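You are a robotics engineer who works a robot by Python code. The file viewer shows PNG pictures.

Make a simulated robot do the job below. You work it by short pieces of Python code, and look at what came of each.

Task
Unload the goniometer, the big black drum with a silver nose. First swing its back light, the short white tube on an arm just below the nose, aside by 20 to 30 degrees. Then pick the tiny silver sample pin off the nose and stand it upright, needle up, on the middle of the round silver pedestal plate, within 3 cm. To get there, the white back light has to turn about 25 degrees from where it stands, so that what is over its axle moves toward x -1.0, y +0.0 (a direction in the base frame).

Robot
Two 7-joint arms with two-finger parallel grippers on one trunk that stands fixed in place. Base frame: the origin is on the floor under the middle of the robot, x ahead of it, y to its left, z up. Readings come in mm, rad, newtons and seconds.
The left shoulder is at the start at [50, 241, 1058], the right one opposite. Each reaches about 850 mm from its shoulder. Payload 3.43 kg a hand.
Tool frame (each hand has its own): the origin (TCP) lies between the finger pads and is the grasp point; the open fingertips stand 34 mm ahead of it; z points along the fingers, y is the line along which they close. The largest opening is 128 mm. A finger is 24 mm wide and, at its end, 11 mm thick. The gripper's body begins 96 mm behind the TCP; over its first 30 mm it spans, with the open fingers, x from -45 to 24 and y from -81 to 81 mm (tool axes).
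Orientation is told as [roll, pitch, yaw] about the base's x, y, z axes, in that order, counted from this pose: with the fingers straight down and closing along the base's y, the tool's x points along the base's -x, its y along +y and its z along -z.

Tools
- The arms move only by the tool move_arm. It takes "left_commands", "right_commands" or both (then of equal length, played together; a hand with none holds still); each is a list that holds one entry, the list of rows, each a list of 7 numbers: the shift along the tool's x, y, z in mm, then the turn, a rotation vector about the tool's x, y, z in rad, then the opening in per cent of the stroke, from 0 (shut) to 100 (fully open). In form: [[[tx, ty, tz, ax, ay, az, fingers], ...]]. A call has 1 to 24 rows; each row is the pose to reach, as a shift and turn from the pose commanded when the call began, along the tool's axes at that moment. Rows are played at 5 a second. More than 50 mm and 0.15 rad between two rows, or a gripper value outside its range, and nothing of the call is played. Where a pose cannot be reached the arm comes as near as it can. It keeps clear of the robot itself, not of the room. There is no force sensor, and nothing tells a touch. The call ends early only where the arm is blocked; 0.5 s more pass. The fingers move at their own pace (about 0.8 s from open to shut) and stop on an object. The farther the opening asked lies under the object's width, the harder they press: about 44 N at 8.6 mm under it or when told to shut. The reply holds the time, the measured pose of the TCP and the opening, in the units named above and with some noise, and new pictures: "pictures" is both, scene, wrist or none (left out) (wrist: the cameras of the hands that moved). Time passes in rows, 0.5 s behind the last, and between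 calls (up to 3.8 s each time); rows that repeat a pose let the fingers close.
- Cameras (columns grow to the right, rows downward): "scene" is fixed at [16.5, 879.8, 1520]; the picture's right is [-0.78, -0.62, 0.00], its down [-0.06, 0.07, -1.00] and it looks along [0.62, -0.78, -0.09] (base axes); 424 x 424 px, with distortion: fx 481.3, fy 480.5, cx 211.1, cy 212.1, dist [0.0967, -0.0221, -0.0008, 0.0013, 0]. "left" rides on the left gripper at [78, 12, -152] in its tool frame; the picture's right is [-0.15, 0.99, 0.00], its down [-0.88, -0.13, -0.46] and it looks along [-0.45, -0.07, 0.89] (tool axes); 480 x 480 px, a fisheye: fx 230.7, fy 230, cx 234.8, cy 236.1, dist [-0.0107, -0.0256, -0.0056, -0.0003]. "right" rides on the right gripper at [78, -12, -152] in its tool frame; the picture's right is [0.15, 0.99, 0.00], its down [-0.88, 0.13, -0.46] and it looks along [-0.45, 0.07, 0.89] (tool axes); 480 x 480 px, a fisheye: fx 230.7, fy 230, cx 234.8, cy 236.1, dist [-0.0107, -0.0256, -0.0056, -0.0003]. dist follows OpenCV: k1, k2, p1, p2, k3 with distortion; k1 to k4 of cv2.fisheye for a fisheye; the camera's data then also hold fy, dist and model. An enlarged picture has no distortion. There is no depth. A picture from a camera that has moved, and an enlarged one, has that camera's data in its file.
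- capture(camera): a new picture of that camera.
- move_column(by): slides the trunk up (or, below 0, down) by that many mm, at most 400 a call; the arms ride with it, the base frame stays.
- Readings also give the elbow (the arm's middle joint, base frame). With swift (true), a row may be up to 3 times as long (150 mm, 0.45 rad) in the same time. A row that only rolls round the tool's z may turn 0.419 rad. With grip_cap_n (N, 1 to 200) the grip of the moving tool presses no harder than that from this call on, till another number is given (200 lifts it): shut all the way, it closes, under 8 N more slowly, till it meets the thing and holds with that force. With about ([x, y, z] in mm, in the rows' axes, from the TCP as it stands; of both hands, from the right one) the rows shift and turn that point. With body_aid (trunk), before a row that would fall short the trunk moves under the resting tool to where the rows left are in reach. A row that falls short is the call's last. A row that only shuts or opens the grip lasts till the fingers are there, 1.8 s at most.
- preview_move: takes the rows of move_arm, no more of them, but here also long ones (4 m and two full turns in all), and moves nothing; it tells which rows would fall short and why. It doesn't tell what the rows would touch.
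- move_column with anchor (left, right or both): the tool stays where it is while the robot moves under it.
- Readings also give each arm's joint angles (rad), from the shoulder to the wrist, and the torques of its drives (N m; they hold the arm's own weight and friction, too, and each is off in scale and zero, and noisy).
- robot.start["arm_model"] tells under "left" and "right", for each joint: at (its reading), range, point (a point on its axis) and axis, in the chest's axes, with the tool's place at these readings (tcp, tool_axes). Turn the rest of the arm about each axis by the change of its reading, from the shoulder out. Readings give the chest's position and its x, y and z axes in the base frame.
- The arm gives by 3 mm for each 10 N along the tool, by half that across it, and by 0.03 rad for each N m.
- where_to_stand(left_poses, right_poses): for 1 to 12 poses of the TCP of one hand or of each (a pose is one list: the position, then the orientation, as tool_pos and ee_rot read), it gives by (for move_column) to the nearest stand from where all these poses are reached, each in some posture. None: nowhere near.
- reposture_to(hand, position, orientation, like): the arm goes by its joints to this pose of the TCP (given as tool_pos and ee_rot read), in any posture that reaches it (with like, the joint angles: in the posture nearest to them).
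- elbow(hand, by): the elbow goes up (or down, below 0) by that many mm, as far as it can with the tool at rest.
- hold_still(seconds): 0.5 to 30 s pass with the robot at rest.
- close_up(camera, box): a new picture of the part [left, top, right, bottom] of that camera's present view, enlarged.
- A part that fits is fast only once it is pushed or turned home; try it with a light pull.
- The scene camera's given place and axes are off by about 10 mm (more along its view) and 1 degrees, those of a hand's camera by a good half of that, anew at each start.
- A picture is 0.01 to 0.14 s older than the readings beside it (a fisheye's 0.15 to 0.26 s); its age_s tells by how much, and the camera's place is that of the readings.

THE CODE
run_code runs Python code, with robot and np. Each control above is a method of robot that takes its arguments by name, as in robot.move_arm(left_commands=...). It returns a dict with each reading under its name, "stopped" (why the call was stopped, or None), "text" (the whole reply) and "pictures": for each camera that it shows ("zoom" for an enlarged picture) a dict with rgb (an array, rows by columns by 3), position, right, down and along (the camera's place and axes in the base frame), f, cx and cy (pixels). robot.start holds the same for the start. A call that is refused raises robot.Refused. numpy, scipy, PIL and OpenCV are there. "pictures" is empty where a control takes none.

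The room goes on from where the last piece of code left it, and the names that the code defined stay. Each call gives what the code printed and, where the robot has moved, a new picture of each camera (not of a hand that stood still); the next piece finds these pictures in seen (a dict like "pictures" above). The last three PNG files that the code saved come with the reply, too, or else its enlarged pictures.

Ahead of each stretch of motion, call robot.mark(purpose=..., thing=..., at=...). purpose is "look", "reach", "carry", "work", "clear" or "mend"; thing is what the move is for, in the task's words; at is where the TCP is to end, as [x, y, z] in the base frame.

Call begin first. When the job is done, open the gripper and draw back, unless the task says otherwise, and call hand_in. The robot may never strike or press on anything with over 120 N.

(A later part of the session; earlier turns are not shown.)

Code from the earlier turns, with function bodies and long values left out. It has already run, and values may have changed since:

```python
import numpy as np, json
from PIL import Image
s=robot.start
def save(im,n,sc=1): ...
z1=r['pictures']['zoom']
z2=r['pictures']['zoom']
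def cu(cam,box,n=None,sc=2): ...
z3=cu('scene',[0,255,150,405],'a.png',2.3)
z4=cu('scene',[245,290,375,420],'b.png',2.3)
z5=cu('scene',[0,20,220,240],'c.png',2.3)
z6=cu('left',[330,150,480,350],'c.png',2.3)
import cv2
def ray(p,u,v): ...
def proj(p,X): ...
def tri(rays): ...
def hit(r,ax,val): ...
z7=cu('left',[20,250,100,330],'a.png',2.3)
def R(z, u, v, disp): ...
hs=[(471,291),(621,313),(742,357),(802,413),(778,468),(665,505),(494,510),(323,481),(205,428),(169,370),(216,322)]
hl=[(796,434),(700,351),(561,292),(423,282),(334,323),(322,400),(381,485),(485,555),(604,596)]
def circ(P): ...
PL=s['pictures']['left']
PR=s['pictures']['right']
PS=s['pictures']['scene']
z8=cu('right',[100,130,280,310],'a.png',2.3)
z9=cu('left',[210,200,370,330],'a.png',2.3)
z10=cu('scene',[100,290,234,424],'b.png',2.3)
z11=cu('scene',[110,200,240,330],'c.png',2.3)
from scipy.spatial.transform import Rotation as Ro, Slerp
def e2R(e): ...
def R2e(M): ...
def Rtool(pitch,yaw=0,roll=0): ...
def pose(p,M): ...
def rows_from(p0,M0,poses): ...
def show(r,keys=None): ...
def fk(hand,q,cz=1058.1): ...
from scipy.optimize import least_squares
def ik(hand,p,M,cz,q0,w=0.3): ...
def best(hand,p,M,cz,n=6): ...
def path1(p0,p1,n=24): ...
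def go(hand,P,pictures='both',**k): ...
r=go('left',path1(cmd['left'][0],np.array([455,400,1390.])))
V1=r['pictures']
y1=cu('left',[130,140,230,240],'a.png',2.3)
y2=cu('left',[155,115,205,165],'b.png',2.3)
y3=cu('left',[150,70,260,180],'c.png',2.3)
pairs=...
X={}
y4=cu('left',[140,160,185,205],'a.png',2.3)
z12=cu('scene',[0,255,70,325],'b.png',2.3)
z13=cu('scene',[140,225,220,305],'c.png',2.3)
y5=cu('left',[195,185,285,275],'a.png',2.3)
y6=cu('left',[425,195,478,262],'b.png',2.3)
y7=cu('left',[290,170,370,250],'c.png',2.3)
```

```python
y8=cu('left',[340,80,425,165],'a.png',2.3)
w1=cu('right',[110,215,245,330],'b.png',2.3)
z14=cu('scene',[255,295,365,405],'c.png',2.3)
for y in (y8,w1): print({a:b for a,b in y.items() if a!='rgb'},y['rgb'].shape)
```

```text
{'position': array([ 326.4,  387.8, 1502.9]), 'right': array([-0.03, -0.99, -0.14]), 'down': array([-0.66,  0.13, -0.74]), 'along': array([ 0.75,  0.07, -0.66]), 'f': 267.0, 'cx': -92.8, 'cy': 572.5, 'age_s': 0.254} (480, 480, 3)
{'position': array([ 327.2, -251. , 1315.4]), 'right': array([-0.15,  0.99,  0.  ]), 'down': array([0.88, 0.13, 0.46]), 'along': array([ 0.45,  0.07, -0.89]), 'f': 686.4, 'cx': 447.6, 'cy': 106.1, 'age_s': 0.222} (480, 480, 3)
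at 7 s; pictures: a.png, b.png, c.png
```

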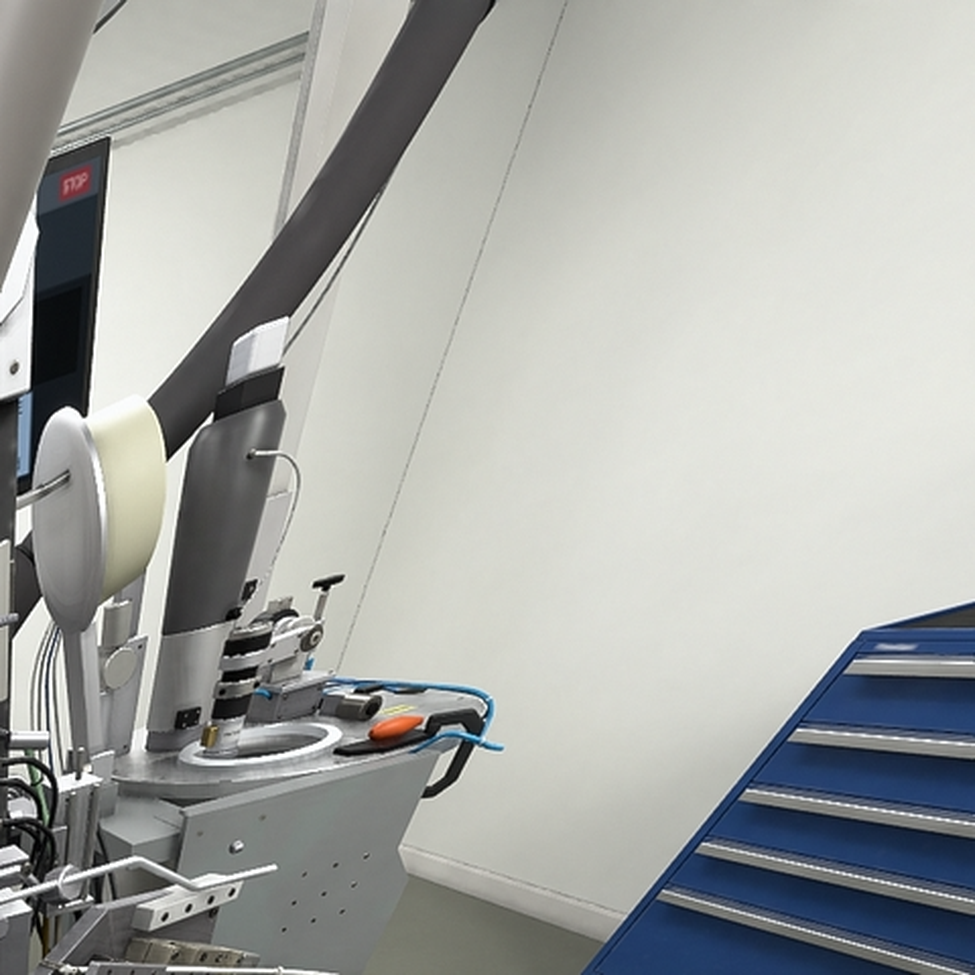

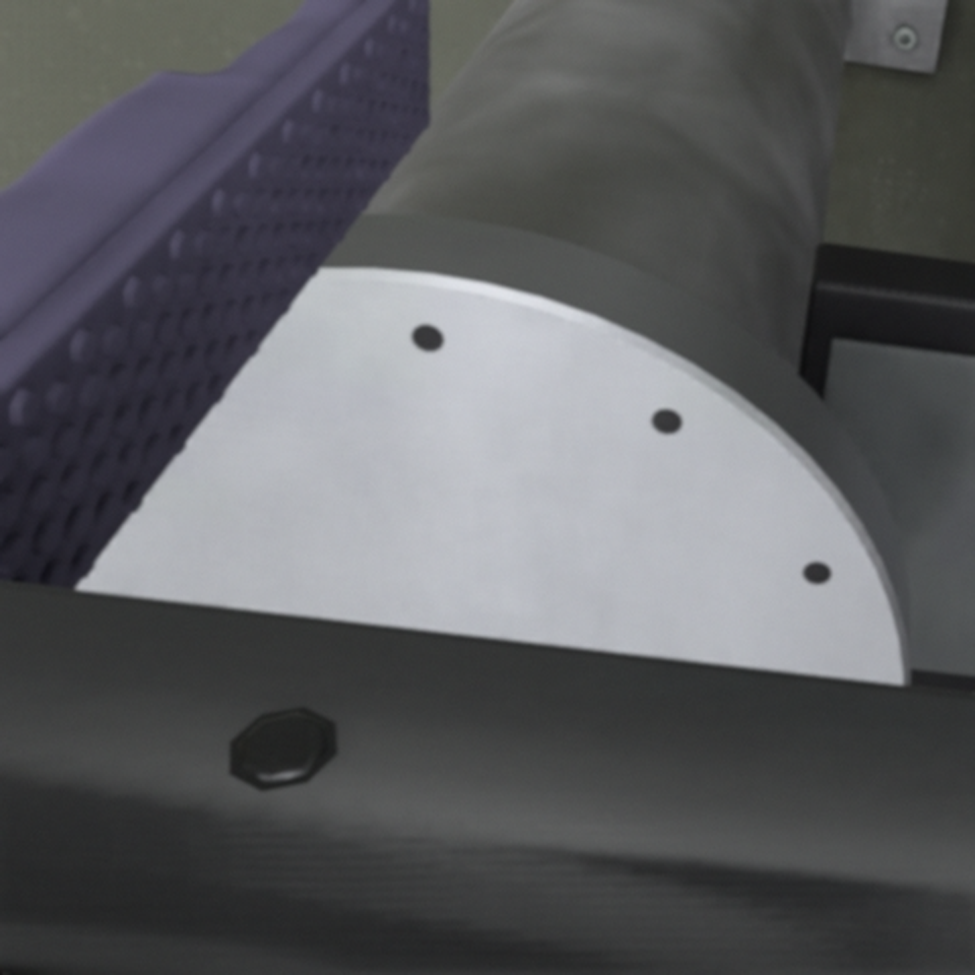

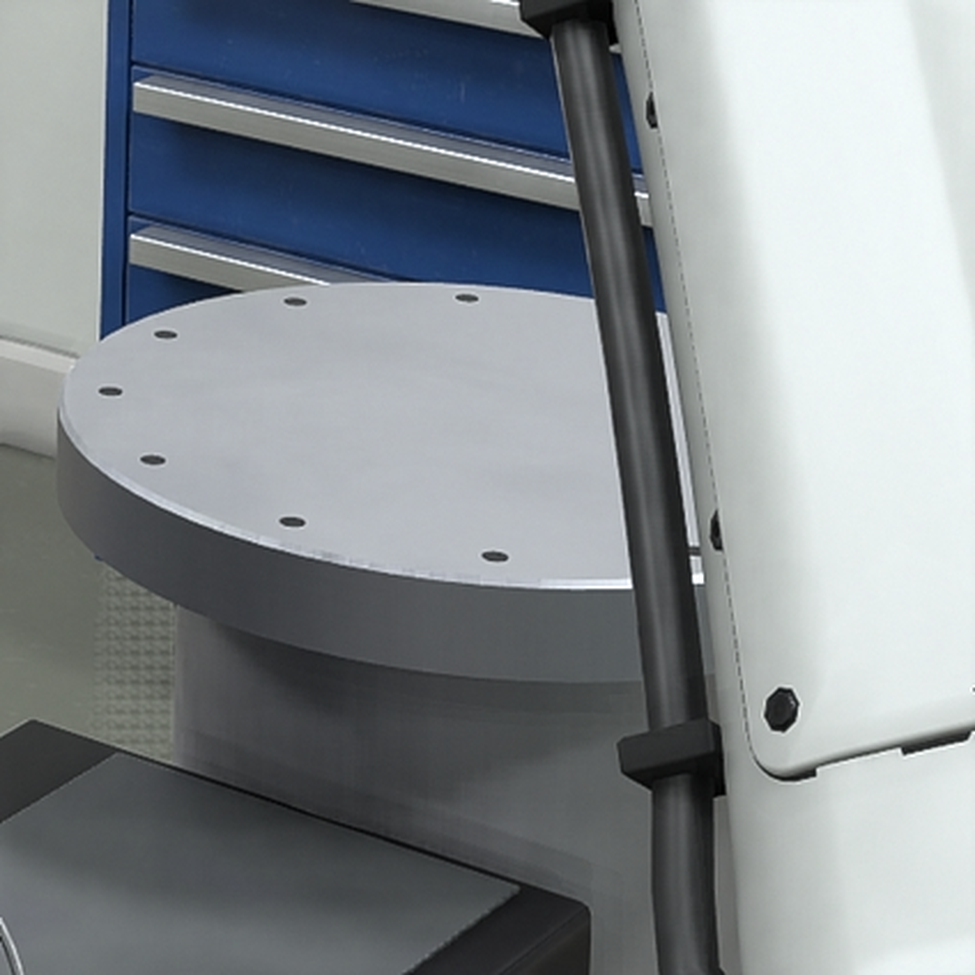

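```python
VIEW={}  # name -> (cam, nominal pos, nominal axes, tool pos, tool R, width)
def addview(name,cam,pic,rd=None):
    A=np.c_[pic['right'],pic['down'],pic['along']]; U,_,Vt=np.linalg.svd(A); A=U@Vt
    VIEW[name]=dict(cam=cam,p=np.array(pic['position'],float),A=A)
    if rd is not None: VIEW[name].update(tp=np.array(rd[cam+'_tool_pos']),tR=e2R(rd[cam+'_ee_rot']),w=rd[cam+'_width'])
addview('S','scene',PS);addview('L0','left',PL,s);addview('R0','right',PR,s);addview('L1','left',V1['left'],r if False else dict(left_tool_pos=[455.3,401.1,1389.4],left_ee_rot=R2e(Ro.from_rotvec(np.radians([-0.13,-0.4,0.22])).as_matrix()@Rtool(15)),left_width=25.9));addview('R1','right',w1)
def ob(view,z,u,v,disp=975,sig=2.0):
    o,d=R(z,u,v,disp); A=np.c_[z['right'],z['down'],z['along']]
    c=np.linalg.solve(A,d); c/=np.linalg.norm(c)
    o2,d2=R(z,u+1,v,disp);o3,d3=R(z,u,v+1,disp); px=max(np.linalg.norm(d2-d),np.linalg.norm(d3-d))
    return (view,c,np.hypot(px*sig,0.0003))
vn={id(z):'S' for z in (z1,z2,z3,z4,z5,z10,z11,z12,z13,z14)}; vn.update({id(z):'L0' for z in (z6,z7,z9)}); vn.update({id(z):'L1' for z in (y1,y2,y3,y4,y5,y6,y7,y8)}); vn[id(z8)]='R0'; vn[id(w1)]='R1'
def O(z,u,v,disp=975,sig=2.0): return ob(vn[id(z)],z,u,v,disp,sig)
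PT={k:[O(*a) for a in v] for k,v in pairs.items()}
for k in ('tubeface','cryo'): PT[k]=[O(*a,sig=8) for a in pairs[k]]
more={'p1':[(z11,256,731),(y7,53,355)],'p2':[(z11,297,737),(y7,105,378)],'p3':[(z10,372,108),(y7,136,433)],'p4':[(z10,527,233),(y7,377,629)],'p5':[(z10,547,182),(y7,463,535)],'p6':[(z10,536,308),(y7,403,702)],
'p7':[(z3,800,783),(y5,555,930)],'p8':[(z10,76,850),(y5,718,886)],'p9':[(z11,648,421),(y8,275,868)],'p10':[(z11,573,485),(y8,232,892)],'p11':[(z11,223,24),(y8,328,581)],'p12':[(z11,262,137),(y8,315,637)],'p13':[(z11,773,411),(y8,503,747)],
'p14':[(z1,553,98,848),(y3,713,300)],'p15':[(z1,555,267,848),(y3,758,544)],'p16':[(z1,519,362,848),(y3,852,667)],'p17':[(z2,431,622,848),(y3,733,702)],'p18':[(z1,519,109,848),(y3,614,370)],
'b1':[(z9,730,465),(z10,342,957)],'b2':[(z9,678,474),(z10,388,928)],'b3':[(z9,655,502),(z10,417,868)],'b4':[(z9,650,598),(z10,313,820)],
'blk1':[(z12,573,213),(y2,868,787)],'blk2':[(z12,190,283),(y2,483,882)],'botscrew':[(z12,490,182),(y4,572,234)]}
for k,v in more.items(): PT[k]=[O(*a) for a in v]
HOLES=[O(z4,*a) for a in hs]+[O(z7,*a) for a in hl]+[O(w1,*a) for a in [(428,337),(667,421),(817,572)]]
TOOLPT=[(O(y5,272,235),'L1',-1,1),(O(y5,630,180),'L1',1,1),(O(z9,555,72,sig=3),'L0',1,1),(O(z9,553,207,sig=5),'L0',1,-1),(O(z4,322,459,sig=4),'L0',-1,-1),(O(z4,414,484,sig=4),'L0',-1,1)]
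def bundle(verbose=True):
    global CAM,X,PLATE,FP
    hv=[v for v in VIEW if v!='S']; keys=list(PT)
    def cams(x):
        out={}; m={'scene':x[0:6],'left':x[6:12],'right':x[12:18]}
        for n,V in VIEW.items():
            d=m[V['cam']]; p=V['p']+V['A']@d[:3]; A=V['A']@Ro.from_rotvec(d[3:]).as_matrix()
            tp=V.get('tp');tR=V.get('tR')
            if n!='S':
                e=x[26+6*hv.index(n):32+6*hv.index(n)]; E=Ro.from_rotvec(e[3:]).as_matrix(); c=tp if tp is not None else V['p']
                p=c+E@(p-c)+e[:3];A=E@A
                if tp is not None: tp=tp+e[:3];tR=E@tR
            out[n]=(p,A,tp,tR)
        return out
    n0=26+6*len(hv)
    x0=np.zeros(n0+3*len(keys)); x0[18:23]=[632,-342,1037,118,0]; x0[23:26]=[11.5,1,33.5]
    C0=cams(x0)
    for i,k in enumerate(keys): x0[n0+3*i:n0+3*i+3]=tri([(C0[v][0],C0[v][1]@c) for v,c,_ in PT[k]])[0]
    ang=[]
    for v,c,_ in HOLES:
        h=hit((C0[v][0],C0[v][1]@c),2,1037); ang.append(h)
    ang=np.array(ang); hv_=np.array([h[0] for h in HOLES]); aa=np.zeros(len(HOLES))
    for v in set(hv_):
        I=hv_==v; cc=circ(ang[I])[0] if I.sum()>4 else np.array([632,-342]); aa[I]=np.arctan2(ang[I,1]-cc[1],ang[I,0]-cc[0])
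    ph=np.angle(np.exp(12j*aa).mean())/12; idx=np.round((aa-ph)/(np.pi/6)); x0[22]=ph
    def res1(C,o,P):
        v,c,sg=o; d=C[v][1].T@(P-C[v][0]); d/=np.linalg.norm(d); return np.cross(d,c)/sg
    def f(x):
        C=cams(x); out=[]
        for i,k in enumerate(keys):
            for o in PT[k]: out.append(res1(C,o,x[n0+3*i:n0+3*i+3]))
        for o,j in zip(HOLES,idx):
            a=x[22]+j*np.pi/6; out.append(res1(C,o,np.array([x[18]+x[21]*np.cos(a),x[19]+x[21]*np.sin(a),x[20]])))
        for o,v,sy,sx in TOOLPT:
            out.append(res1(C,o,C[v][2]+C[v][3]@np.array([sx*x[23],sy*(VIEW[v]['w']/2+x[24]),x[25]])))
        out+= [x[0:3]/[8,8,12],x[3:6]/0.012,x[6:9]/4,x[9:12]/0.008,x[12:15]/4,x[15:18]/0.008,(x[23:26]-[11.5,1,33.5])/0.7]
        for j in range(len(hv)): out+=[x[26+6*j:29+6*j]/0.4,x[29+6*j:32+6*j]/0.0015]
        return np.concatenate(out)
    rr=least_squares(f,x0,loss='soft_l1',f_scale=2,x_scale='jac'); x=rr.x
    CAM=cams(x); X={k:x[n0+3*i:n0+3*i+3] for i,k in enumerate(keys)}; PLATE=x[18:23]; FP=x[:26]
    cov=np.linalg.inv(rr.jac.T@rr.jac); sd=np.sqrt(np.diag(cov))
    if verbose:
        print('cost',rr.cost,len(rr.fun)); 
        for nm,a in (('scene',0),('left',6),('right',12)): print(nm,x[a:a+3],np.degrees(x[a+3:a+6]),'sd',sd[a:a+3],np.degrees(sd[a+3:a+6]))
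        print('plate',x[18:23],sd[18:23],'finger',x[23:26])
        for i,k in enumerate(keys):
            e=[round(float(np.linalg.norm(res1(CAM,o,X[k]))),1) for o in PT[k]]
            if verbose==2 or max(e)>2 or k[0] not in 'pb' or k[:3]=='bar': print(k,X[k],'sd',sd[n0+3*i:n0+3*i+3],e)
        print('tool',[round(float(np.linalg.norm(res1(CAM,o,CAM[v][2]+CAM[v][3]@np.array([sx*x[23],sy*(VIEW[v]['w']/2+x[24]),x[25]])))),1) for o,v,sy,sx in TOOLPT])
def RC(z,u,v,disp=975):
    vw,c,_=O(z,u,v,disp); return CAM[vw][0],CAM[vw][1]@c
def PC(z,P,disp=975):
    p,A=CAM[vn[id(z)]][:2]; zz=dict(z); zz.update(position=p,right=A[:,0],down=A[:,1],along=A[:,2]); k=z['rgb'].shape[1]/disp
    return (proj(zz,P)+0.5)/k-0.5
bundle()
```

```text
cost 199.98350412048163 378
scene [ -2.08   5.33 -19.38] [ 0.53 -0.49 -0.32] sd [3.49 2.15 4.68] [0.15 0.26 0.15]
left [-7.37 -4.23  7.46] [-1.61  0.56  1.46] sd [0.72 0.83 1.41] [0.16 0.22 0.26]
right [ 0.51  2.77 -4.77] [-0.32  0.03 -0.13] sd [3.46 3.07 2.92] [0.4  0.42 0.35]
plate [ 644.08 -340.14 1033.76  118.88   -0.01] [3.7  4.36 2.73 0.76 0.01] finger [11.79  1.15 34.03]
tip [ 646.37  469.99 1437.12] sd [2.75 1.39 1.22] [0.2, 0.1]
nbase [ 649.    470.39 1426.21] sd [2.76 1.4  1.24] [0.4, 0.2]
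UL [ 642.78  488.61 1409.43] sd [2.69 1.48 1.29] [0.4, 0.3]
UR [ 643.05  475.42 1409.42] sd [2.7  1.4  1.26] [0.1, 0.1]
LL [ 642.92  488.56 1395.39] sd [2.68 1.47 1.32] [0.5, 0.3]
LR [ 643.11  475.43 1395.38] sd [2.69 1.39 1.3 ] [0.1, 0.0]
knob [ 636.89  480.28 1402.25] sd [2.65 1.4  1.28] [0.2, 0.1]
topscrew [ 660.52  503.41 1432.47] sd [2.82 1.65 1.31] [0.2, 0.1]
barTL [ 601.82  547.1  1346.18] sd [2.4  1.72 1.58] [0.1, 0.1]
barTR [ 601.91  539.54 1346.45] sd [2.4  1.67 1.57] [0.1, 0.1]
barBR [ 601.54  539.57 1333.54] sd [2.4  1.66 1.64] [1.2, 0.9]
barBL [ 601.1   547.13 1333.45] sd [2.4  1.71 1.66] [1.5, 1.1]
rod [ 700.93  424.03 1355.37] sd [3.25 1.47 1.48] [0.0, 0.0]
cryo [ 667.36  416.57 1420.23] sd [4.   1.99 1.58] [0.0, 0.0]
stub [ 647.2   439.43 1460.65] sd [2.94 1.27 1.22] [0.0, 0.0]
tubeface [ 592.93  441.63 1354.2 ] sd [3.58 1.49 2.13] [0.0, 0.0]
p13 [1117.67 -487.52 1215.01] sd [36.05 42.93 10.41] [1.1, 2.7]
p14 [ 672.14  377.91 1459.99] sd [3.31 1.2  1.28] [4.0, 1.5]
p15 [ 672.39  378.06 1414.32] sd [3.31 1.23 1.49] [12.5, 2.6]
tool [0.9, 1.4, 4.6, 2.6, 0.9, 0.9]
at 7 s; pictures: none, as the robot has not moved
```

```python
for k in ('p14','p15'): PT.pop(k)
bundle(2)
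for v,c,sg in HOLES:
    h=hit((CAM[v][0],CAM[v][1]@c),2,PLATE[2])-[PLATE[0],PLATE[1],0]
    print(v,np.hypot(h[0],h[1]).round(1),np.degrees(np.arctan2(h[1],h[0])).round(1))
print(y5['right'],y5['down'],y5['along']); print(['%.4f'%a for a in np.r_[y5['right'],y5['down'],y5['along']]])
for v in ('L0','L1'):
    V=VIEW[v]; print(V['tR'].T@(V['p']-V['tp']),(V['tR'].T@V['A']).round(4).tolist())
```

```text
cost 166.21533549783732 366
scene [ -1.56   5.98 -18.06] [ 0.55 -0.51 -0.3 ] sd [3.6  2.16 4.69] [0.15 0.27 0.16]
left [-7.41 -4.37  7.57] [-1.64  0.56  1.47] sd [0.74 0.83 1.44] [0.16 0.22 0.26]
right [ 0.83  3.05 -4.48] [-0.33  0.06 -0.14] sd [3.47 3.13 2.9 ] [0.4  0.42 0.35]
plate [ 644.1  -339.44 1034.01  118.73   -0.01] [3.8  4.37 2.74 0.77 0.01] finger [11.81  1.14 34.08]
tip [ 645.88  469.57 1436.89] sd [2.76 1.44 1.24] [0.5, 0.3]
nbase [ 648.56  469.94 1425.99] sd [2.77 1.45 1.25] [0.6, 0.4]
UL [ 642.41  488.08 1409.19] sd [2.7  1.53 1.3 ] [0.3, 0.2]
UR [ 642.67  474.93 1409.21] sd [2.71 1.45 1.28] [0.1, 0.1]
LL [ 642.61  488.01 1395.16] sd [2.69 1.52 1.33] [0.4, 0.2]
LR [ 642.79  474.91 1395.18] sd [2.7  1.45 1.31] [0.2, 0.1]
knob [ 636.55  479.77 1402.04] sd [2.66 1.45 1.29] [0.4, 0.2]
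topscrew [ 660.09  502.87 1432.15] sd [2.83 1.71 1.32] [0.2, 0.1]
barTL [ 601.69  546.36 1345.9 ] sd [2.42 1.76 1.6 ] [0.1, 0.1]
barTR [ 601.78  538.82 1346.18] sd [2.42 1.71 1.58] [0.1, 0.1]
barBR [ 601.44  538.83 1333.27] sd [2.42 1.7  1.65] [1.3, 0.9]
barBL [ 601.01  546.37 1333.16] sd [2.42 1.76 1.67] [1.5, 1.1]
rod [ 700.85  423.39 1355.14] sd [3.26 1.54 1.49] [0.1, 0.1]
cryo [ 666.93  416.19 1420.01] sd [4.01 2.03 1.59] [0.0, 0.1]
stub [ 646.57  439.15 1460.45] sd [2.94 1.32 1.23] [0.2, 0.2]
tubeface [ 592.78  441.17 1354.1 ] sd [3.6  1.52 2.14] [0.1, 0.0]
p1 [ 623.68  319.65 1297.05] sd [2.81 1.28 1.6 ] [0.2, 0.1]
p2 [ 616.48  313.47 1295.7 ] sd [2.76 1.28 1.6 ] [0.1, 0.0]
p3 [ 616.17  308.98 1284.41] sd [2.81 1.35 1.71] [1.4, 0.8]
p4 [ 596.46  276.   1249.88] sd [2.68 1.58 1.87] [0.2, 0.1]
p5 [ 605.88  259.24 1257.39] sd [2.83 1.73 1.85] [0.5, 0.3]
p6 [ 600.18  268.83 1228.22] sd [2.73 1.69 2.02] [0.3, 0.2]
p7 [ 563.27  418.59 1207.12] sd [2.15 1.08 2.2 ] [0.3, 0.2]
p8 [ 627.82  393.89 1127.05] sd [2.72 1.51 2.81] [0.6, 0.5]
p9 [ 696.06   95.43 1333.49] sd [6.16 5.91 2.12] [0.6, 1.1]
p10 [ 721.82   99.73 1311.81] sd [6.3  5.76 2.27] [0.5, 1.1]
p11 [1554.33 -525.68 1386.25] sd [44.71 38.67  5.45] [0.1, 0.1]
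p12 [1431.19 -439.99 1334.97] sd [37.98 33.43  6.02] [0.4, 0.9]
p13 [1144.98 -521.48 1207.58] sd [38.04 45.6  10.97] [1.0, 2.4]
p16 [ 716.35  357.56 1369.32] sd [3.68 1.55 1.46] [0.1, 0.0]
p17 [ 750.18  390.78 1356.32] sd [3.77 1.74 1.55] [0.0, 0.0]
p18 [ 658.78  399.77 1455.68] sd [3.13 1.22 1.21] [0.2, 0.1]
b1 [ 548.9   384.93 1124.38] sd [1.35 1.44 1.94] [0.4, 0.4]
b2 [ 549.56  370.32 1124.78] sd [1.32 1.38 1.92] [0.2, 0.2]
b3 [ 550.6   360.17 1134.19] sd [1.31 1.34 1.87] [0.0, 0.0]
b4 [ 584.72  360.24 1135.2 ] sd [1.48 1.47 1.91] [1.1, 1.0]
blk1 [ 721.26  455.77 1354.44] sd [3.32 1.7  1.55] [0.4, 0.3]
blk2 [ 722.22  503.58 1354.03] sd [3.29 1.94 1.63] [0.8, 0.6]
botscrew [ 660.02  503.14 1372.98] sd [2.8  1.68 1.46] [0.8, 0.5]
tool [0.9, 1.4, 4.6, 2.7, 0.9, 0.8]
S 123.3 -60.2
S 120.8 -89.6
S 118.0 -120.4
S 118.0 -151.2
S 119.8 178.6
S 121.0 149.1
S 120.7 119.7
S 119.1 89.9
S 117.6 58.7
S 119.2 27.6
S 122.0 -2.5
L0 115.8 89.6
L0 118.0 120.3
L0 120.3 149.6
L0 119.5 178.5
L0 117.9 -151.9
L0 116.8 -121.2
L0 118.2 -90.2
L0 121.3 -60.2
L0 123.2 -31.7
R1 118.8 179.6
R1 118.6 149.7
R1 118.6 119.8
[-0.03 -0.99 -0.14] [-0.66  0.13 -0.74] [ 0.75  0.07 -0.66]
['-0.0336', '-0.9897', '-0.1397', '-0.6637', '0.1266', '-0.7371', '0.7473', '0.0680', '-0.6611']
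[  79.05    9.05 -153.03] [[-0.1446, -0.8803, -0.4518], [0.9895, -0.1291, -0.0651], [-0.001, -0.4565, 0.8897]]
[  77.3    13.06 -153.39] [[-0.1468, -0.8803, -0.4512], [0.9892, -0.1308, -0.0666], [-0.0004, -0.4561, 0.8899]]
at 7 s; pictures: none, as the robot has not moved
```

```python
for i in range(5):
    r=robot.capture(camera='left'); p=r['pictures']['left']
    print(p['position'],['%.4f'%a for a in np.r_[p['right'],p['along']]],r.get('left_tool_pos'),r.get('left_ee_rot'),r.get('clock'))
print(r['text']); print(list(r))
r=robot.preview_move(left_commands=[[[0,0,0,0,0,0,20]]]); print(list(r))
print(V1['left']['position'])
```

```text
[ 326.4  387.8 1502.9] ['-0.0336', '-0.9897', '-0.1397', '0.7473', '0.0680', '-0.6611'] None None None
[ 326.4  387.8 1502.9] ['-0.0336', '-0.9897', '-0.1397', '0.7473', '0.0680', '-0.6611'] None None None
[ 326.4  387.8 1502.9] ['-0.0336', '-0.9897', '-0.1397', '0.7473', '0.0680', '-0.6611'] None None None
[ 326.4  387.8 1502.9] ['-0.0336', '-0.9897', '-0.1397', '0.7473', '0.0680', '-0.6611'] None None None
[ 326.4  387.8 1502.9] ['-0.0336', '-0.9897', '-0.1397', '0.7473', '0.0680', '-0.6611'] None None None
taken
['stopped', 'text', 'taken', 'pictures']
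['stopped', 'text', 'every row is in reach', 'pictures']
[ 326.4  387.8 1502.9]
at 7 s; pictures: scene
```

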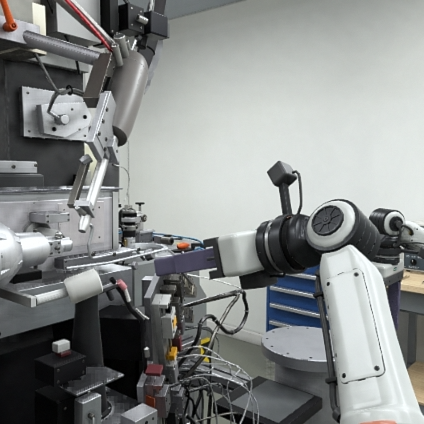

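```python
MA=np.array([[-0.1457,-0.8803,-0.4515],[0.9893,-0.130,-0.0659],[-0.0007,-0.4563,0.8898]]);U,_,Vt=np.linalg.svd(MA);MA=U@Vt
MP=np.array([78,11.6,-152.4])
def tie(n,w):
    V=VIEW[n]; V['tR']=V['A']@MA.T; V['tp']=V['p']-V['tR']@MP; V['w']=w; print(n,V['tp'],np.degrees(R2e(V['tR'])))
tie('L0',127.9);tie('L1',25.9)
import inspect
SP,SR=1.0,0.003
def bundle(verbose=True):
    global CAM,X,PLATE,FP
    hv=[v for v in VIEW if v!='S']; keys=list(PT)
    def cams(x):
        out={}; m={'scene':x[0:6],'left':x[6:12],'right':x[12:18]}
        for n,V in VIEW.items():
            d=m[V['cam']]; p=V['p']+V['A']@d[:3]; A=V['A']@Ro.from_rotvec(d[3:]).as_matrix()
            tp=V.get('tp');tR=V.get('tR')
            if n!='S':
                e=x[26+6*hv.index(n):32+6*hv.index(n)]; E=Ro.from_rotvec(e[3:]).as_matrix(); c=tp if tp is not None else V['p']
                p=c+E@(p-c)+e[:3];A=E@A
                if tp is not None: tp=tp+e[:3];tR=E@tR
            out[n]=(p,A,tp,tR)
        return out
    n0=26+6*len(hv)
    x0=np.zeros(n0+3*len(keys)); x0[18:23]=[632,-342,1037,118,0]; x0[23:26]=[11.5,1,33.5]
    C0=cams(x0)
    for i,k in enumerate(keys): x0[n0+3*i:n0+3*i+3]=tri([(C0[v][0],C0[v][1]@c) for v,c,_ in PT[k]])[0]
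    ang=np.array([hit((C0[v][0],C0[v][1]@c),2,1037) for v,c,_ in HOLES]); hv_=np.array([h[0] for h in HOLES]); aa=np.zeros(len(HOLES))
    for v in set(hv_):
        I=hv_==v; cc=circ(ang[I])[0] if I.sum()>4 else np.array([636,-342]); aa[I]=np.arctan2(ang[I,1]-cc[1],ang[I,0]-cc[0])
    idx=np.round(aa/(np.pi/6))
    def res1(C,o,P):
        v,c,sg=o; d=C[v][1].T@(P-C[v][0]); d/=np.linalg.norm(d); return np.cross(d,c)/sg
    def hp(x,j):
        a=x[22]+j*np.pi/6; return np.array([x[18]+x[21]*np.cos(a),x[19]+x[21]*np.sin(a),x[20]])
    def f(x):
        C=cams(x); out=[]
        for i,k in enumerate(keys):
            for o in PT[k]: out.append(res1(C,o,x[n0+3*i:n0+3*i+3]))
        for o,j in zip(HOLES,idx): out.append(res1(C,o,hp(x,j)))
        for o,v,sy,sx in TOOLPT:
            out.append(res1(C,o,C[v][2]+C[v][3]@np.array([sx*x[23],sy*(VIEW[v]['w']/2+x[24]),x[25]])))
        out+= [x[0:3]/[8,8,12],x[3:6]/0.012,x[6:9]/4,x[9:12]/0.008,x[12:15]/4,x[15:18]/0.008,(x[23:26]-[11.5,1,33.5])/0.7]
        for j in range(len(hv)): out+=[x[26+6*j:29+6*j]/SP,x[29+6*j:32+6*j]/SR]
        return np.concatenate(out)
    rr=least_squares(f,x0,loss='soft_l1',f_scale=2,x_scale='jac'); x=rr.x
    CAM=cams(x); X={k:x[n0+3*i:n0+3*i+3] for i,k in enumerate(keys)}; PLATE=x[18:23]; FP=x[:26]
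    cov=np.linalg.inv(rr.jac.T@rr.jac); sd=np.sqrt(np.diag(cov))
    if verbose:
        print('cost',rr.cost,len(rr.fun)); 
        for nm,a in (('scene',0),('left',6),('right',12)): print(nm,x[a:a+3],np.degrees(x[a+3:a+6]),'sd',sd[a:a+3],np.degrees(sd[a+3:a+6]))
        for j,v in enumerate(hv): print(' view',v,x[26+6*j:29+6*j],np.degrees(x[29+6*j:32+6*j]))
        print('plate',x[18:23],sd[18:23],'finger',x[23:26])
        for i,k in enumerate(keys):
            e=[round(float(np.linalg.norm(res1(CAM,o,X[k]))),1) for o in PT[k]]
            if verbose==2 or max(e)>2 or k[0] not in 'pb' or k[:3]=='bar': print(k,X[k],'sd',sd[n0+3*i:n0+3*i+3],e)
        print('tool',[round(float(np.linalg.norm(res1(CAM,o,CAM[v][2]+CAM[v][3]@np.array([sx*x[23],sy*(VIEW[v]['w']/2+x[24]),x[25]])))),1) for o,v,sy,sx in TOOLPT])
        print('holes',[round(float(np.linalg.norm(res1(CAM,o,hp(x,j)))),1) for o,j in zip(HOLES,idx)])
bundle()
Image.fromarray(y6['rgb'][195:275,360:480]).resize((960,640),Image.BICUBIC).save('a.png')
```

```text
L0 [ 405.31  239.08 1244.25] [-0.04  0.04  0.06]
L1 [ 454.21  399.76 1389.03] [   0.26   75.42 -179.53]
cost 87.46169940691838 366
scene [ 0.64  4.82 -8.91] [ 0.33 -0.55 -0.54] sd [3.29 2.28 5.21] [0.16 0.25 0.17]
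left [-4.95 -2.4  10.18] [-1.23  0.3   1.  ] sd [0.73 1.1  1.27] [0.28 0.22 0.24]
right [ 1.23  2.39 -3.16] [-0.24  0.09 -0.16] sd [3.49 3.05 2.92] [0.39 0.42 0.35]
 view L0 [ 0.08 -0.07 -0.41] [-0.11  0.22  0.36]
 view R0 [ 0. -0.  0.] [0. 0. 0.]
 view L1 [-0.07 -0.05  0.24] [ 3.81  0.95 -1.41]
 view R1 [0.03 0.08 0.23] [ 0.01 -0.03  0.03]
plate [ 641.95 -337.96 1034.09  117.94   -0.  ] [3.61 4.47 2.96 0.81 0.  ] finger [11.85  0.95 33.43]
tip [ 643.37  465.96 1434.17] sd [3.19 1.56 1.39] [0.2, 0.1]
nbase [ 646.01  466.31 1423.38] sd [3.2  1.57 1.4 ] [0.5, 0.3]
UL [ 639.93  484.2  1406.81] sd [3.13 1.64 1.43] [0.3, 0.2]
UR [ 640.13  471.23 1406.85] sd [3.14 1.57 1.42] [0.1, 0.0]
LL [ 640.09  484.11 1392.94] sd [3.13 1.64 1.47] [0.3, 0.2]
LR [ 640.21  471.19 1392.98] sd [3.14 1.57 1.45] [0.2, 0.1]
knob [ 634.04  476.01 1399.8 ] sd [3.08 1.58 1.43] [0.4, 0.3]
topscrew [ 657.67  498.76 1429.33] sd [3.28 1.79 1.46] [0.1, 0.1]
barTL [ 599.63  541.72 1344.46] sd [2.82 1.9  1.7 ] [0.3, 0.2]
barTR [ 599.67  534.28 1344.76] sd [2.81 1.85 1.69] [0.5, 0.4]
barBR [ 599.28  534.28 1332.  ] sd [2.82 1.85 1.75] [0.8, 0.6]
barBL [ 598.89  541.72 1331.88] sd [2.82 1.9  1.77] [1.0, 0.8]
rod [ 697.82  420.04 1352.89] sd [3.75 1.65 1.66] [0.1, 0.1]
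cryo [ 664.11  413.2  1417.4 ] sd [4.34 2.12 1.73] [0.0, 0.1]
stub [ 643.99  436.01 1457.48] sd [3.34 1.46 1.41] [0.1, 0.0]
tubeface [ 590.26  438.06 1352.85] sd [3.85 1.67 2.25] [0.2, 0.1]
tool [0.5, 0.1, 1.4, 0.4, 0.1, 0.2]
holes [0.9, 0.6, 0.4, 0.6, 0.5, 0.7, 0.6, 0.4, 0.5, 0.8, 1.0, 0.6, 0.5, 0.9, 0.9, 0.8, 0.4, 0.3, 0.8, 1.4, 0.3, 0.2, 0.4]
at 7 s; pictures: a.png
```

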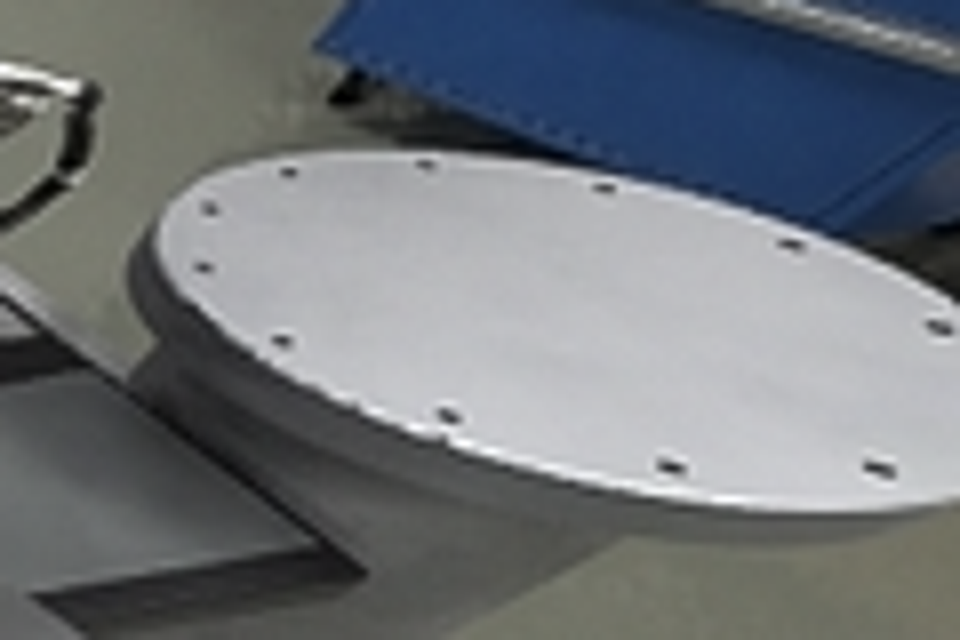

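```python
r=robot.hold_still(seconds=0.5); show(r,['left_tool','left_ee','left_w','clock'])
boxes={'y1':[130,140,230,240],'y2':[155,115,205,165],'y3':[150,70,260,180],'y4':[140,160,185,205],'y5':[195,185,285,275],'y6':[425,195,478,262],'y7':[290,170,370,250],'y8':[340,80,425,165]}
N={k:cu('left',b) for k,b in boxes.items()}
print(N['y1']['position'],N['y1']['right'],N['y1']['along'])
save(N['y1']['rgb'],'a.png',975/480);save(N['y2']['rgb'],'b.png',975/480);save(N['y5']['rgb'],'c.png',975/480)
```

```text
clock 7.4
left_tool_pos [455.5, 400.9, 1389.3]
left_ee_rot [-0.002, 1.313, 3.143]
left_width 25.9
[ 326.7  387.6 1503. ] [-0.04 -0.99 -0.14] [ 0.75  0.07 -0.66]
at 7 s; pictures: scene, a.png, b.png, c.png
```

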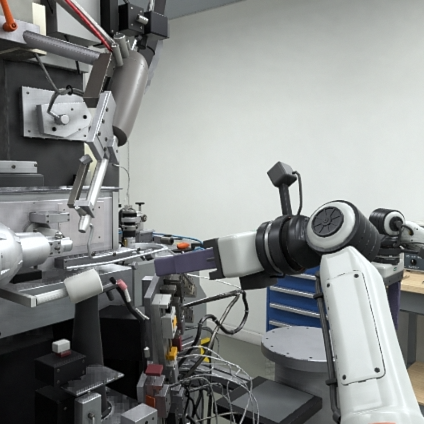

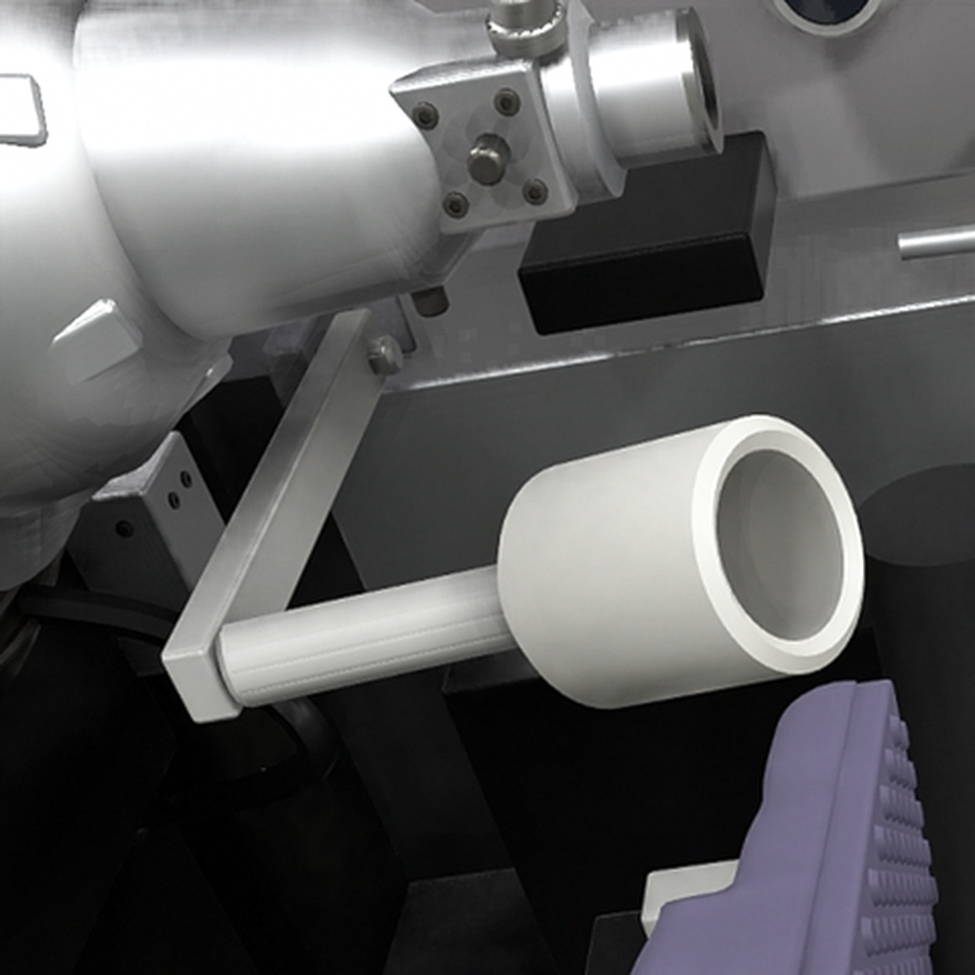

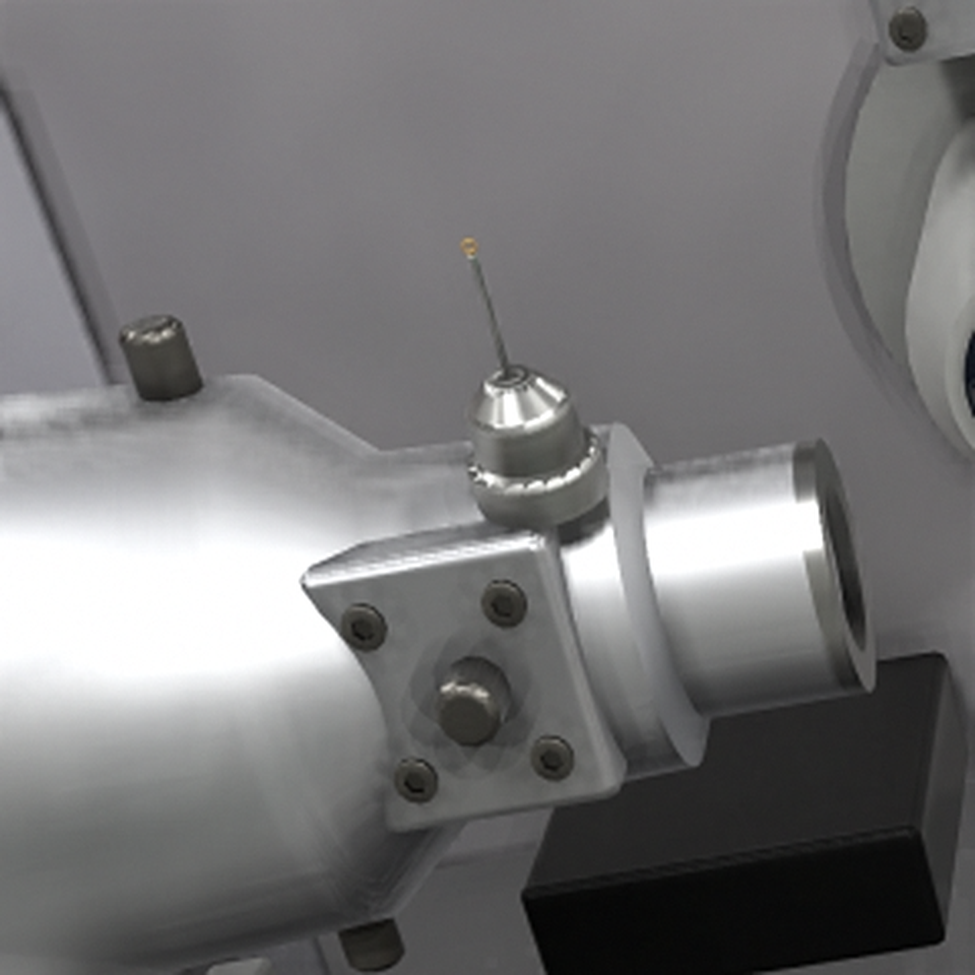

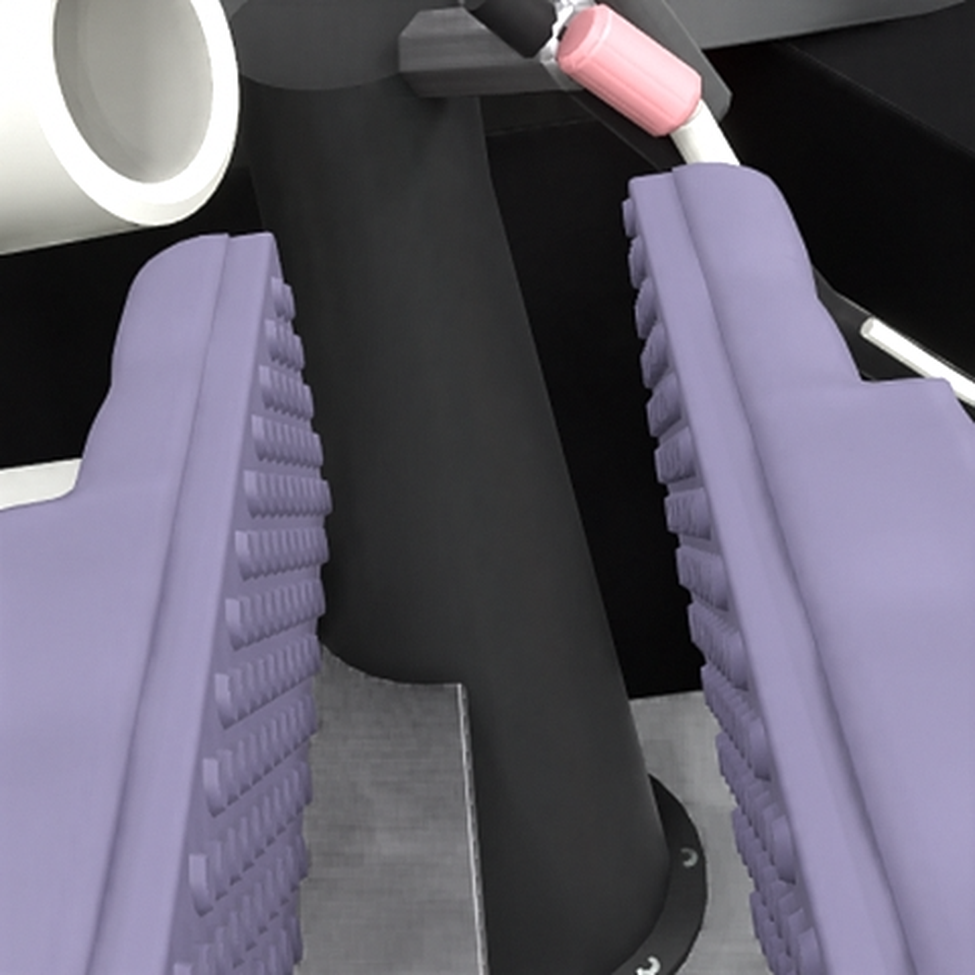

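```python
def camz(z):
    p,A=CAM[vn[id(z)]][:2]; K=np.array([[z['f'],0,z['cx']],[0,z['f'],z['cy']],[0,0,1]]); return p,A,K
def newview(name,cam,zs,w=None):
    addview(name,cam,zs[0])
    if cam=='left': tie(name,w)
    for z in zs: vn[id(z)]=name
    V=VIEW[name]; d={'left':FP[6:12],'right':FP[12:18]}[cam]
    CAM[name]=(V['p']+V['A']@d[:3],V['A']@Ro.from_rotvec(d[3:]).as_matrix(),V.get('tp'),V.get('tR'))
def gray(z): return cv2.cvtColor(z['rgb'].astype(np.uint8),cv2.COLOR_RGB2GRAY).astype(np.float32)
def match(zs,c,P,zd,h=14,S=22,n=None):
    # c: unit ray in the source camera, P: rough 3D point
    ps,As,Ks=camz(zs); pd,Ad,Kd=camz(zd)
    P=ps+As@c*np.linalg.norm(P-ps)
    if n is None: n=(P-ps)/np.linalg.norm(P-ps)+(P-pd)/np.linalg.norm(P-pd)
    n=n/np.linalg.norm(n)
    H=Ks@As.T@(np.eye(3)+np.outer(pd-ps,n)/((P-pd)@n))@Ad@np.linalg.inv(Kd)  # dst->src
    q=Kd@Ad.T@(P-pd); q=q[:2]/q[2]; W=zd['rgb'].shape[1]
    if not(h<q[0]<W-h and h<q[1]<W-h): return None
    T=np.array([[1,0,q[0]-h],[0,1,q[1]-h],[0,0,1]])
    tpl=cv2.warpPerspective(gray(zs),H@T,(2*h+1,2*h+1),flags=cv2.INTER_LINEAR|cv2.WARP_INVERSE_MAP,borderMode=cv2.BORDER_REPLICATE)
    win=cv2.getRectSubPix(gray(zd),(2*(h+S)+1,2*(h+S)+1),(float(q[0]),float(q[1])))
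    m=cv2.matchTemplate(win,tpl,cv2.TM_CCOEFF_NORMED); j,i=np.unravel_index(m.argmax(),m.shape)
    if not(0<i<2*S and 0<j<2*S): return None
    di=0.5*(m[j,i-1]-m[j,i+1])/(m[j,i-1]-2*m[j,i]+m[j,i+1]); dj=0.5*(m[j-1,i]-m[j+1,i])/(m[j-1,i]-2*m[j,i]+m[j+1,i])
    return q+[i+di-S,j+dj-S],m[j,i],q
def inside(z,c,mg=10):
    u=z['cx']+z['f']*c[0]/c[2]; v=z['cy']+z['f']*c[1]/c[2]; W=z['rgb'].shape[1]
    return c[2]>0 and mg<u<W-mg and mg<v<W-mg
def transfer(src,srcz,dstz,keys=None,thr=0.85,**kw):
    for k in (keys or list(PT)):
        o=[a for a in PT[k] if a[0]==src]
        if not o: continue
        c=o[0][1]; zs=[z for z in srcz if inside(z,c)]
        if not zs: continue
        zs=max(zs,key=lambda z:z['f']); done=False
        for zd in sorted(dstz,key=lambda z:-z['f']):
            m=match(zs,c,X[k],zd,**kw)
            if m is not None:
                ok=m[1]>thr
                if ok:
                    a=O(zd,m[0][0],m[0][1],zd['rgb'].shape[1],0.8); PT[k]=[b for b in PT[k] if b[0]!=a[0]]+[(a[0],a[1],max(a[2],o[0][2]*0.7))]
                print(k,(m[0]-m[2]).round(1),round(float(m[1]),2),'' if ok else 'X',end='; '); break
    print()
newview('L2','left',list(N.values()),25.9)
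transfer('L1',[y1,y2,y3,y4,y5,y7,y8],[N[k] for k in ('y1','y2','y3','y4','y5','y7','y8')],S=30)
Image.fromarray(N['y6']['rgb'][200:300,360:480]).resize((960,800),Image.BICUBIC).save('a.png')
```

```text
L2 [ 454.39  399.63 1389.01] [ -0.36  75.35 179.77]
tip [15.9 20.8] 0.89 ; nbase [14.5 19.9] 0.96 ; UL [12.9 16.7] 0.99 ; UR [12.3 17.5] 0.98 ; LL [10.8 16.1] 0.96 ; LR [10.4 17.1] 0.98 ; knob [11.5 16.3] 0.98 ; topscrew [17.3 18.2] 0.97 ; barTL [4.1 9. ] 0.99 ; barTR [4.  9.5] 0.99 ; barBR [1.6 5.1] 1.0 ; barBL [1.6 5.1] 1.0 ; rod [ 3.3 14.6] 0.97 ; cryo [ 3.6 11. ] 0.93 ; stub [ 7.3 11. ] 0.97 ; tubeface [ 1.9 17.2] 0.97 ; p1 [-1.  17.2] 0.99 ; p2 [-1.1 17.2] 0.99 ; p3 [-1.5 17.5] 0.99 ; p4 [-2.7 18.6] 0.98 ; p5 [-2.9 19.5] 0.98 ; p6 [-2.6 19.3] 0.98 ; p8 [-4.1 20.2] 0.55 X; p9 [-2.2  7.9] 0.97 ; p10 [-2.   7.8] 0.95 ; p11 [-3.8 15.2] 0.98 ; p12 [-3.6 14.1] 0.94 ; p13 [-4.7 12.5] 0.96 ; p16 [ 2.1 13.1] 0.95 ; p17 [ 2.1 12.9] 0.9 ; p18 [ 5.8 13.1] 0.96 ; blk1 [ 7.2 24.1] 0.99 ; blk2 [ 9.6 23.6] 0.99 ; botscrew [ 9.9 17.6] 0.97 ;
at 7 s; pictures: a.png
```

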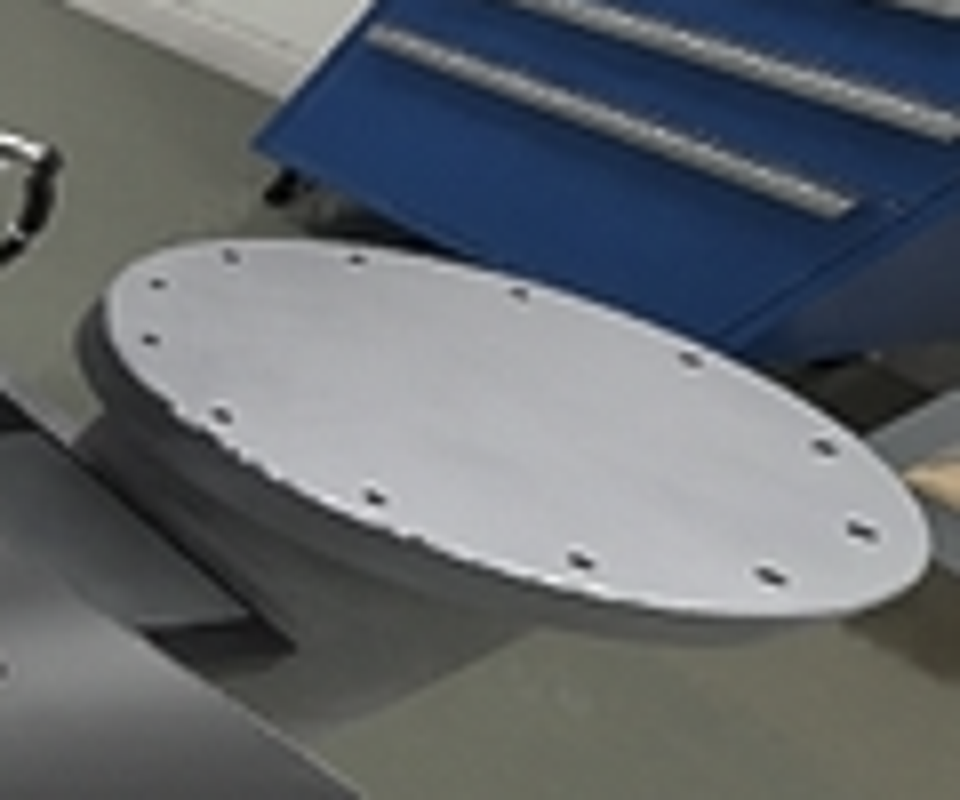

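```python
PT['p8'].append(O(N['y5'],649,966))
for k in list(PT):
    PT[k]=[o for o in PT[k] if o[0]!='L1']
    if len(PT[k])<2: PT.pop(k)
VIEW.pop('L1')
TOOLPT[0]=(O(N['y5'],272,235),'L2',-1,1);TOOLPT[1]=(O(N['y5'],630,180),'L2',1,1)
for u,v in [(221,414),(150,340),(157,285),(231,257),(357,260),(519,292),(690,358),(824,446),(861,530),(771,575),(581,561),(374,497)]:
    HOLES.append(O(N['y6'],360+(u+.5)/8-.5,200+(v+.5)/8-.5,480,0.4))
bundle()
n1=N['y1']
yb=X['barTR'][1]
for nm,uv,yy in [('bolt head',(392,356),yb-4),('bolt foot',(376,355),yb),('top edge far',(368,311),yb),('low edge far',(385,388),yb),('low edge',(285,609),yb),('top far +y',(338,313),X['barTL'][1])]:
    print(nm,hit(RC(n1,*uv),1,yy))
for uv in [(0,457),(200,530),(0,582),(200,650)]: print(hit(RC(z12,*uv),1,X['barTL'][1]))
```

```text
cost 12.778951893971193 396
scene [ 1.59  0.68 -6.06] [-0.04 -0.62 -0.75] sd [2.36 1.86 4.08] [0.12 0.17 0.13]
left [-4.69  1.14 10.42] [-0.24  0.3   0.42] sd [0.48 0.73 1.21] [0.16 0.13 0.18]
right [ 1.08  1.21 -1.  ] [-0.09  0.09 -0.21] sd [3.38 2.8  2.57] [0.38 0.42 0.34]
 view L0 [-0.14  0.06 -0.14] [ 0.05 -0.03 -0.03]
 view R0 [-0. -0. -0.] [-0.  0.  0.]
 view R1 [0.03 0.07 0.09] [ 0.   -0.01  0.03]
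 view L2 [ 0.16 -0.15  0.06] [-0.03 -0.   -0.04]
plate [ 641.25 -337.85 1030.64  117.75   -0.  ] [3.   4.14 2.73 0.76 0.  ] finger [11.59  0.99 33.48]
tip [ 642.78  465.24 1432.73] sd [2.57 1.26 1.18] [0.1, 0.0]
nbase [ 645.4   465.59 1422.  ] sd [2.57 1.26 1.19] [0.4, 0.2]
UL [ 639.25  483.43 1405.54] sd [2.51 1.31 1.2 ] [0.4, 0.2]
UR [ 639.45  470.52 1405.6 ] sd [2.51 1.26 1.19] [0.1, 0.1]
LL [ 639.28  483.42 1391.76] sd [2.49 1.3  1.22] [0.3, 0.2]
LR [ 639.4   470.56 1391.79] sd [2.5  1.25 1.21] [0.3, 0.2]
knob [ 633.32  475.31 1398.62] sd [2.46 1.26 1.2 ] [0.5, 0.2]
topscrew [ 657.16  497.87 1427.95] sd [2.65 1.4  1.21] [0.1, 0.1]
barTL [ 598.61  540.95 1343.97] sd [2.23 1.5  1.34] [0.6, 0.3]
barTR [ 598.65  533.56 1344.3 ] sd [2.23 1.47 1.34] [0.9, 0.5]
barBR [ 598.3   533.51 1331.47] sd [2.22 1.47 1.38] [0.5, 0.3]
barBL [ 597.84  540.92 1331.3 ] sd [2.23 1.5  1.39] [1.0, 0.6]
rod [ 696.41  419.92 1351.32] sd [2.92 1.22 1.37] [0.1, 0.1]
cryo [ 662.89  413.12 1415.89] sd [3.52 1.61 1.49] [0.1, 0.1]
stub [ 643.61  435.31 1455.86] sd [2.74 1.21 1.21] [0.1, 0.0]
tubeface [ 587.92  438.06 1351.38] sd [3.37 1.35 2.  ] [0.3, 0.1]
tool [0.5, 0.6, 0.5, 0.3, 0.2, 0.4]
holes [0.0, 0.1, 0.3, 0.3, 0.2, 0.1, 0.2, 0.1, 0.2, 0.2, 0.1, 0.1, 0.2, 0.3, 0.2, 0.1, 0.0, 0.2, 0.3, 0.2, 0.3, 0.3, 0.2, 0.5, 0.3, 0.3, 0.3, 0.6, 0.2, 0.2, 0.3, 0.1, 0.3, 0.2, 0.2]
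bolt head [ 716.75  529.56 1337.44]
bolt foot [ 719.09  533.56 1337.23]
top edge far [ 724.19  533.56 1344.61]
low edge far [ 716.91  533.56 1330.84]
low edge [ 629.85  533.56 1331.6 ]
top far +y [ 727.3   540.95 1344.  ]
[ 679.36  540.95 1344.26]
[ 639.65  540.95 1343.47]
[ 680.09  540.95 1330.91]
[ 640.23  540.95 1331.11]
at 7 s; pictures: none, as the robot has not moved
```

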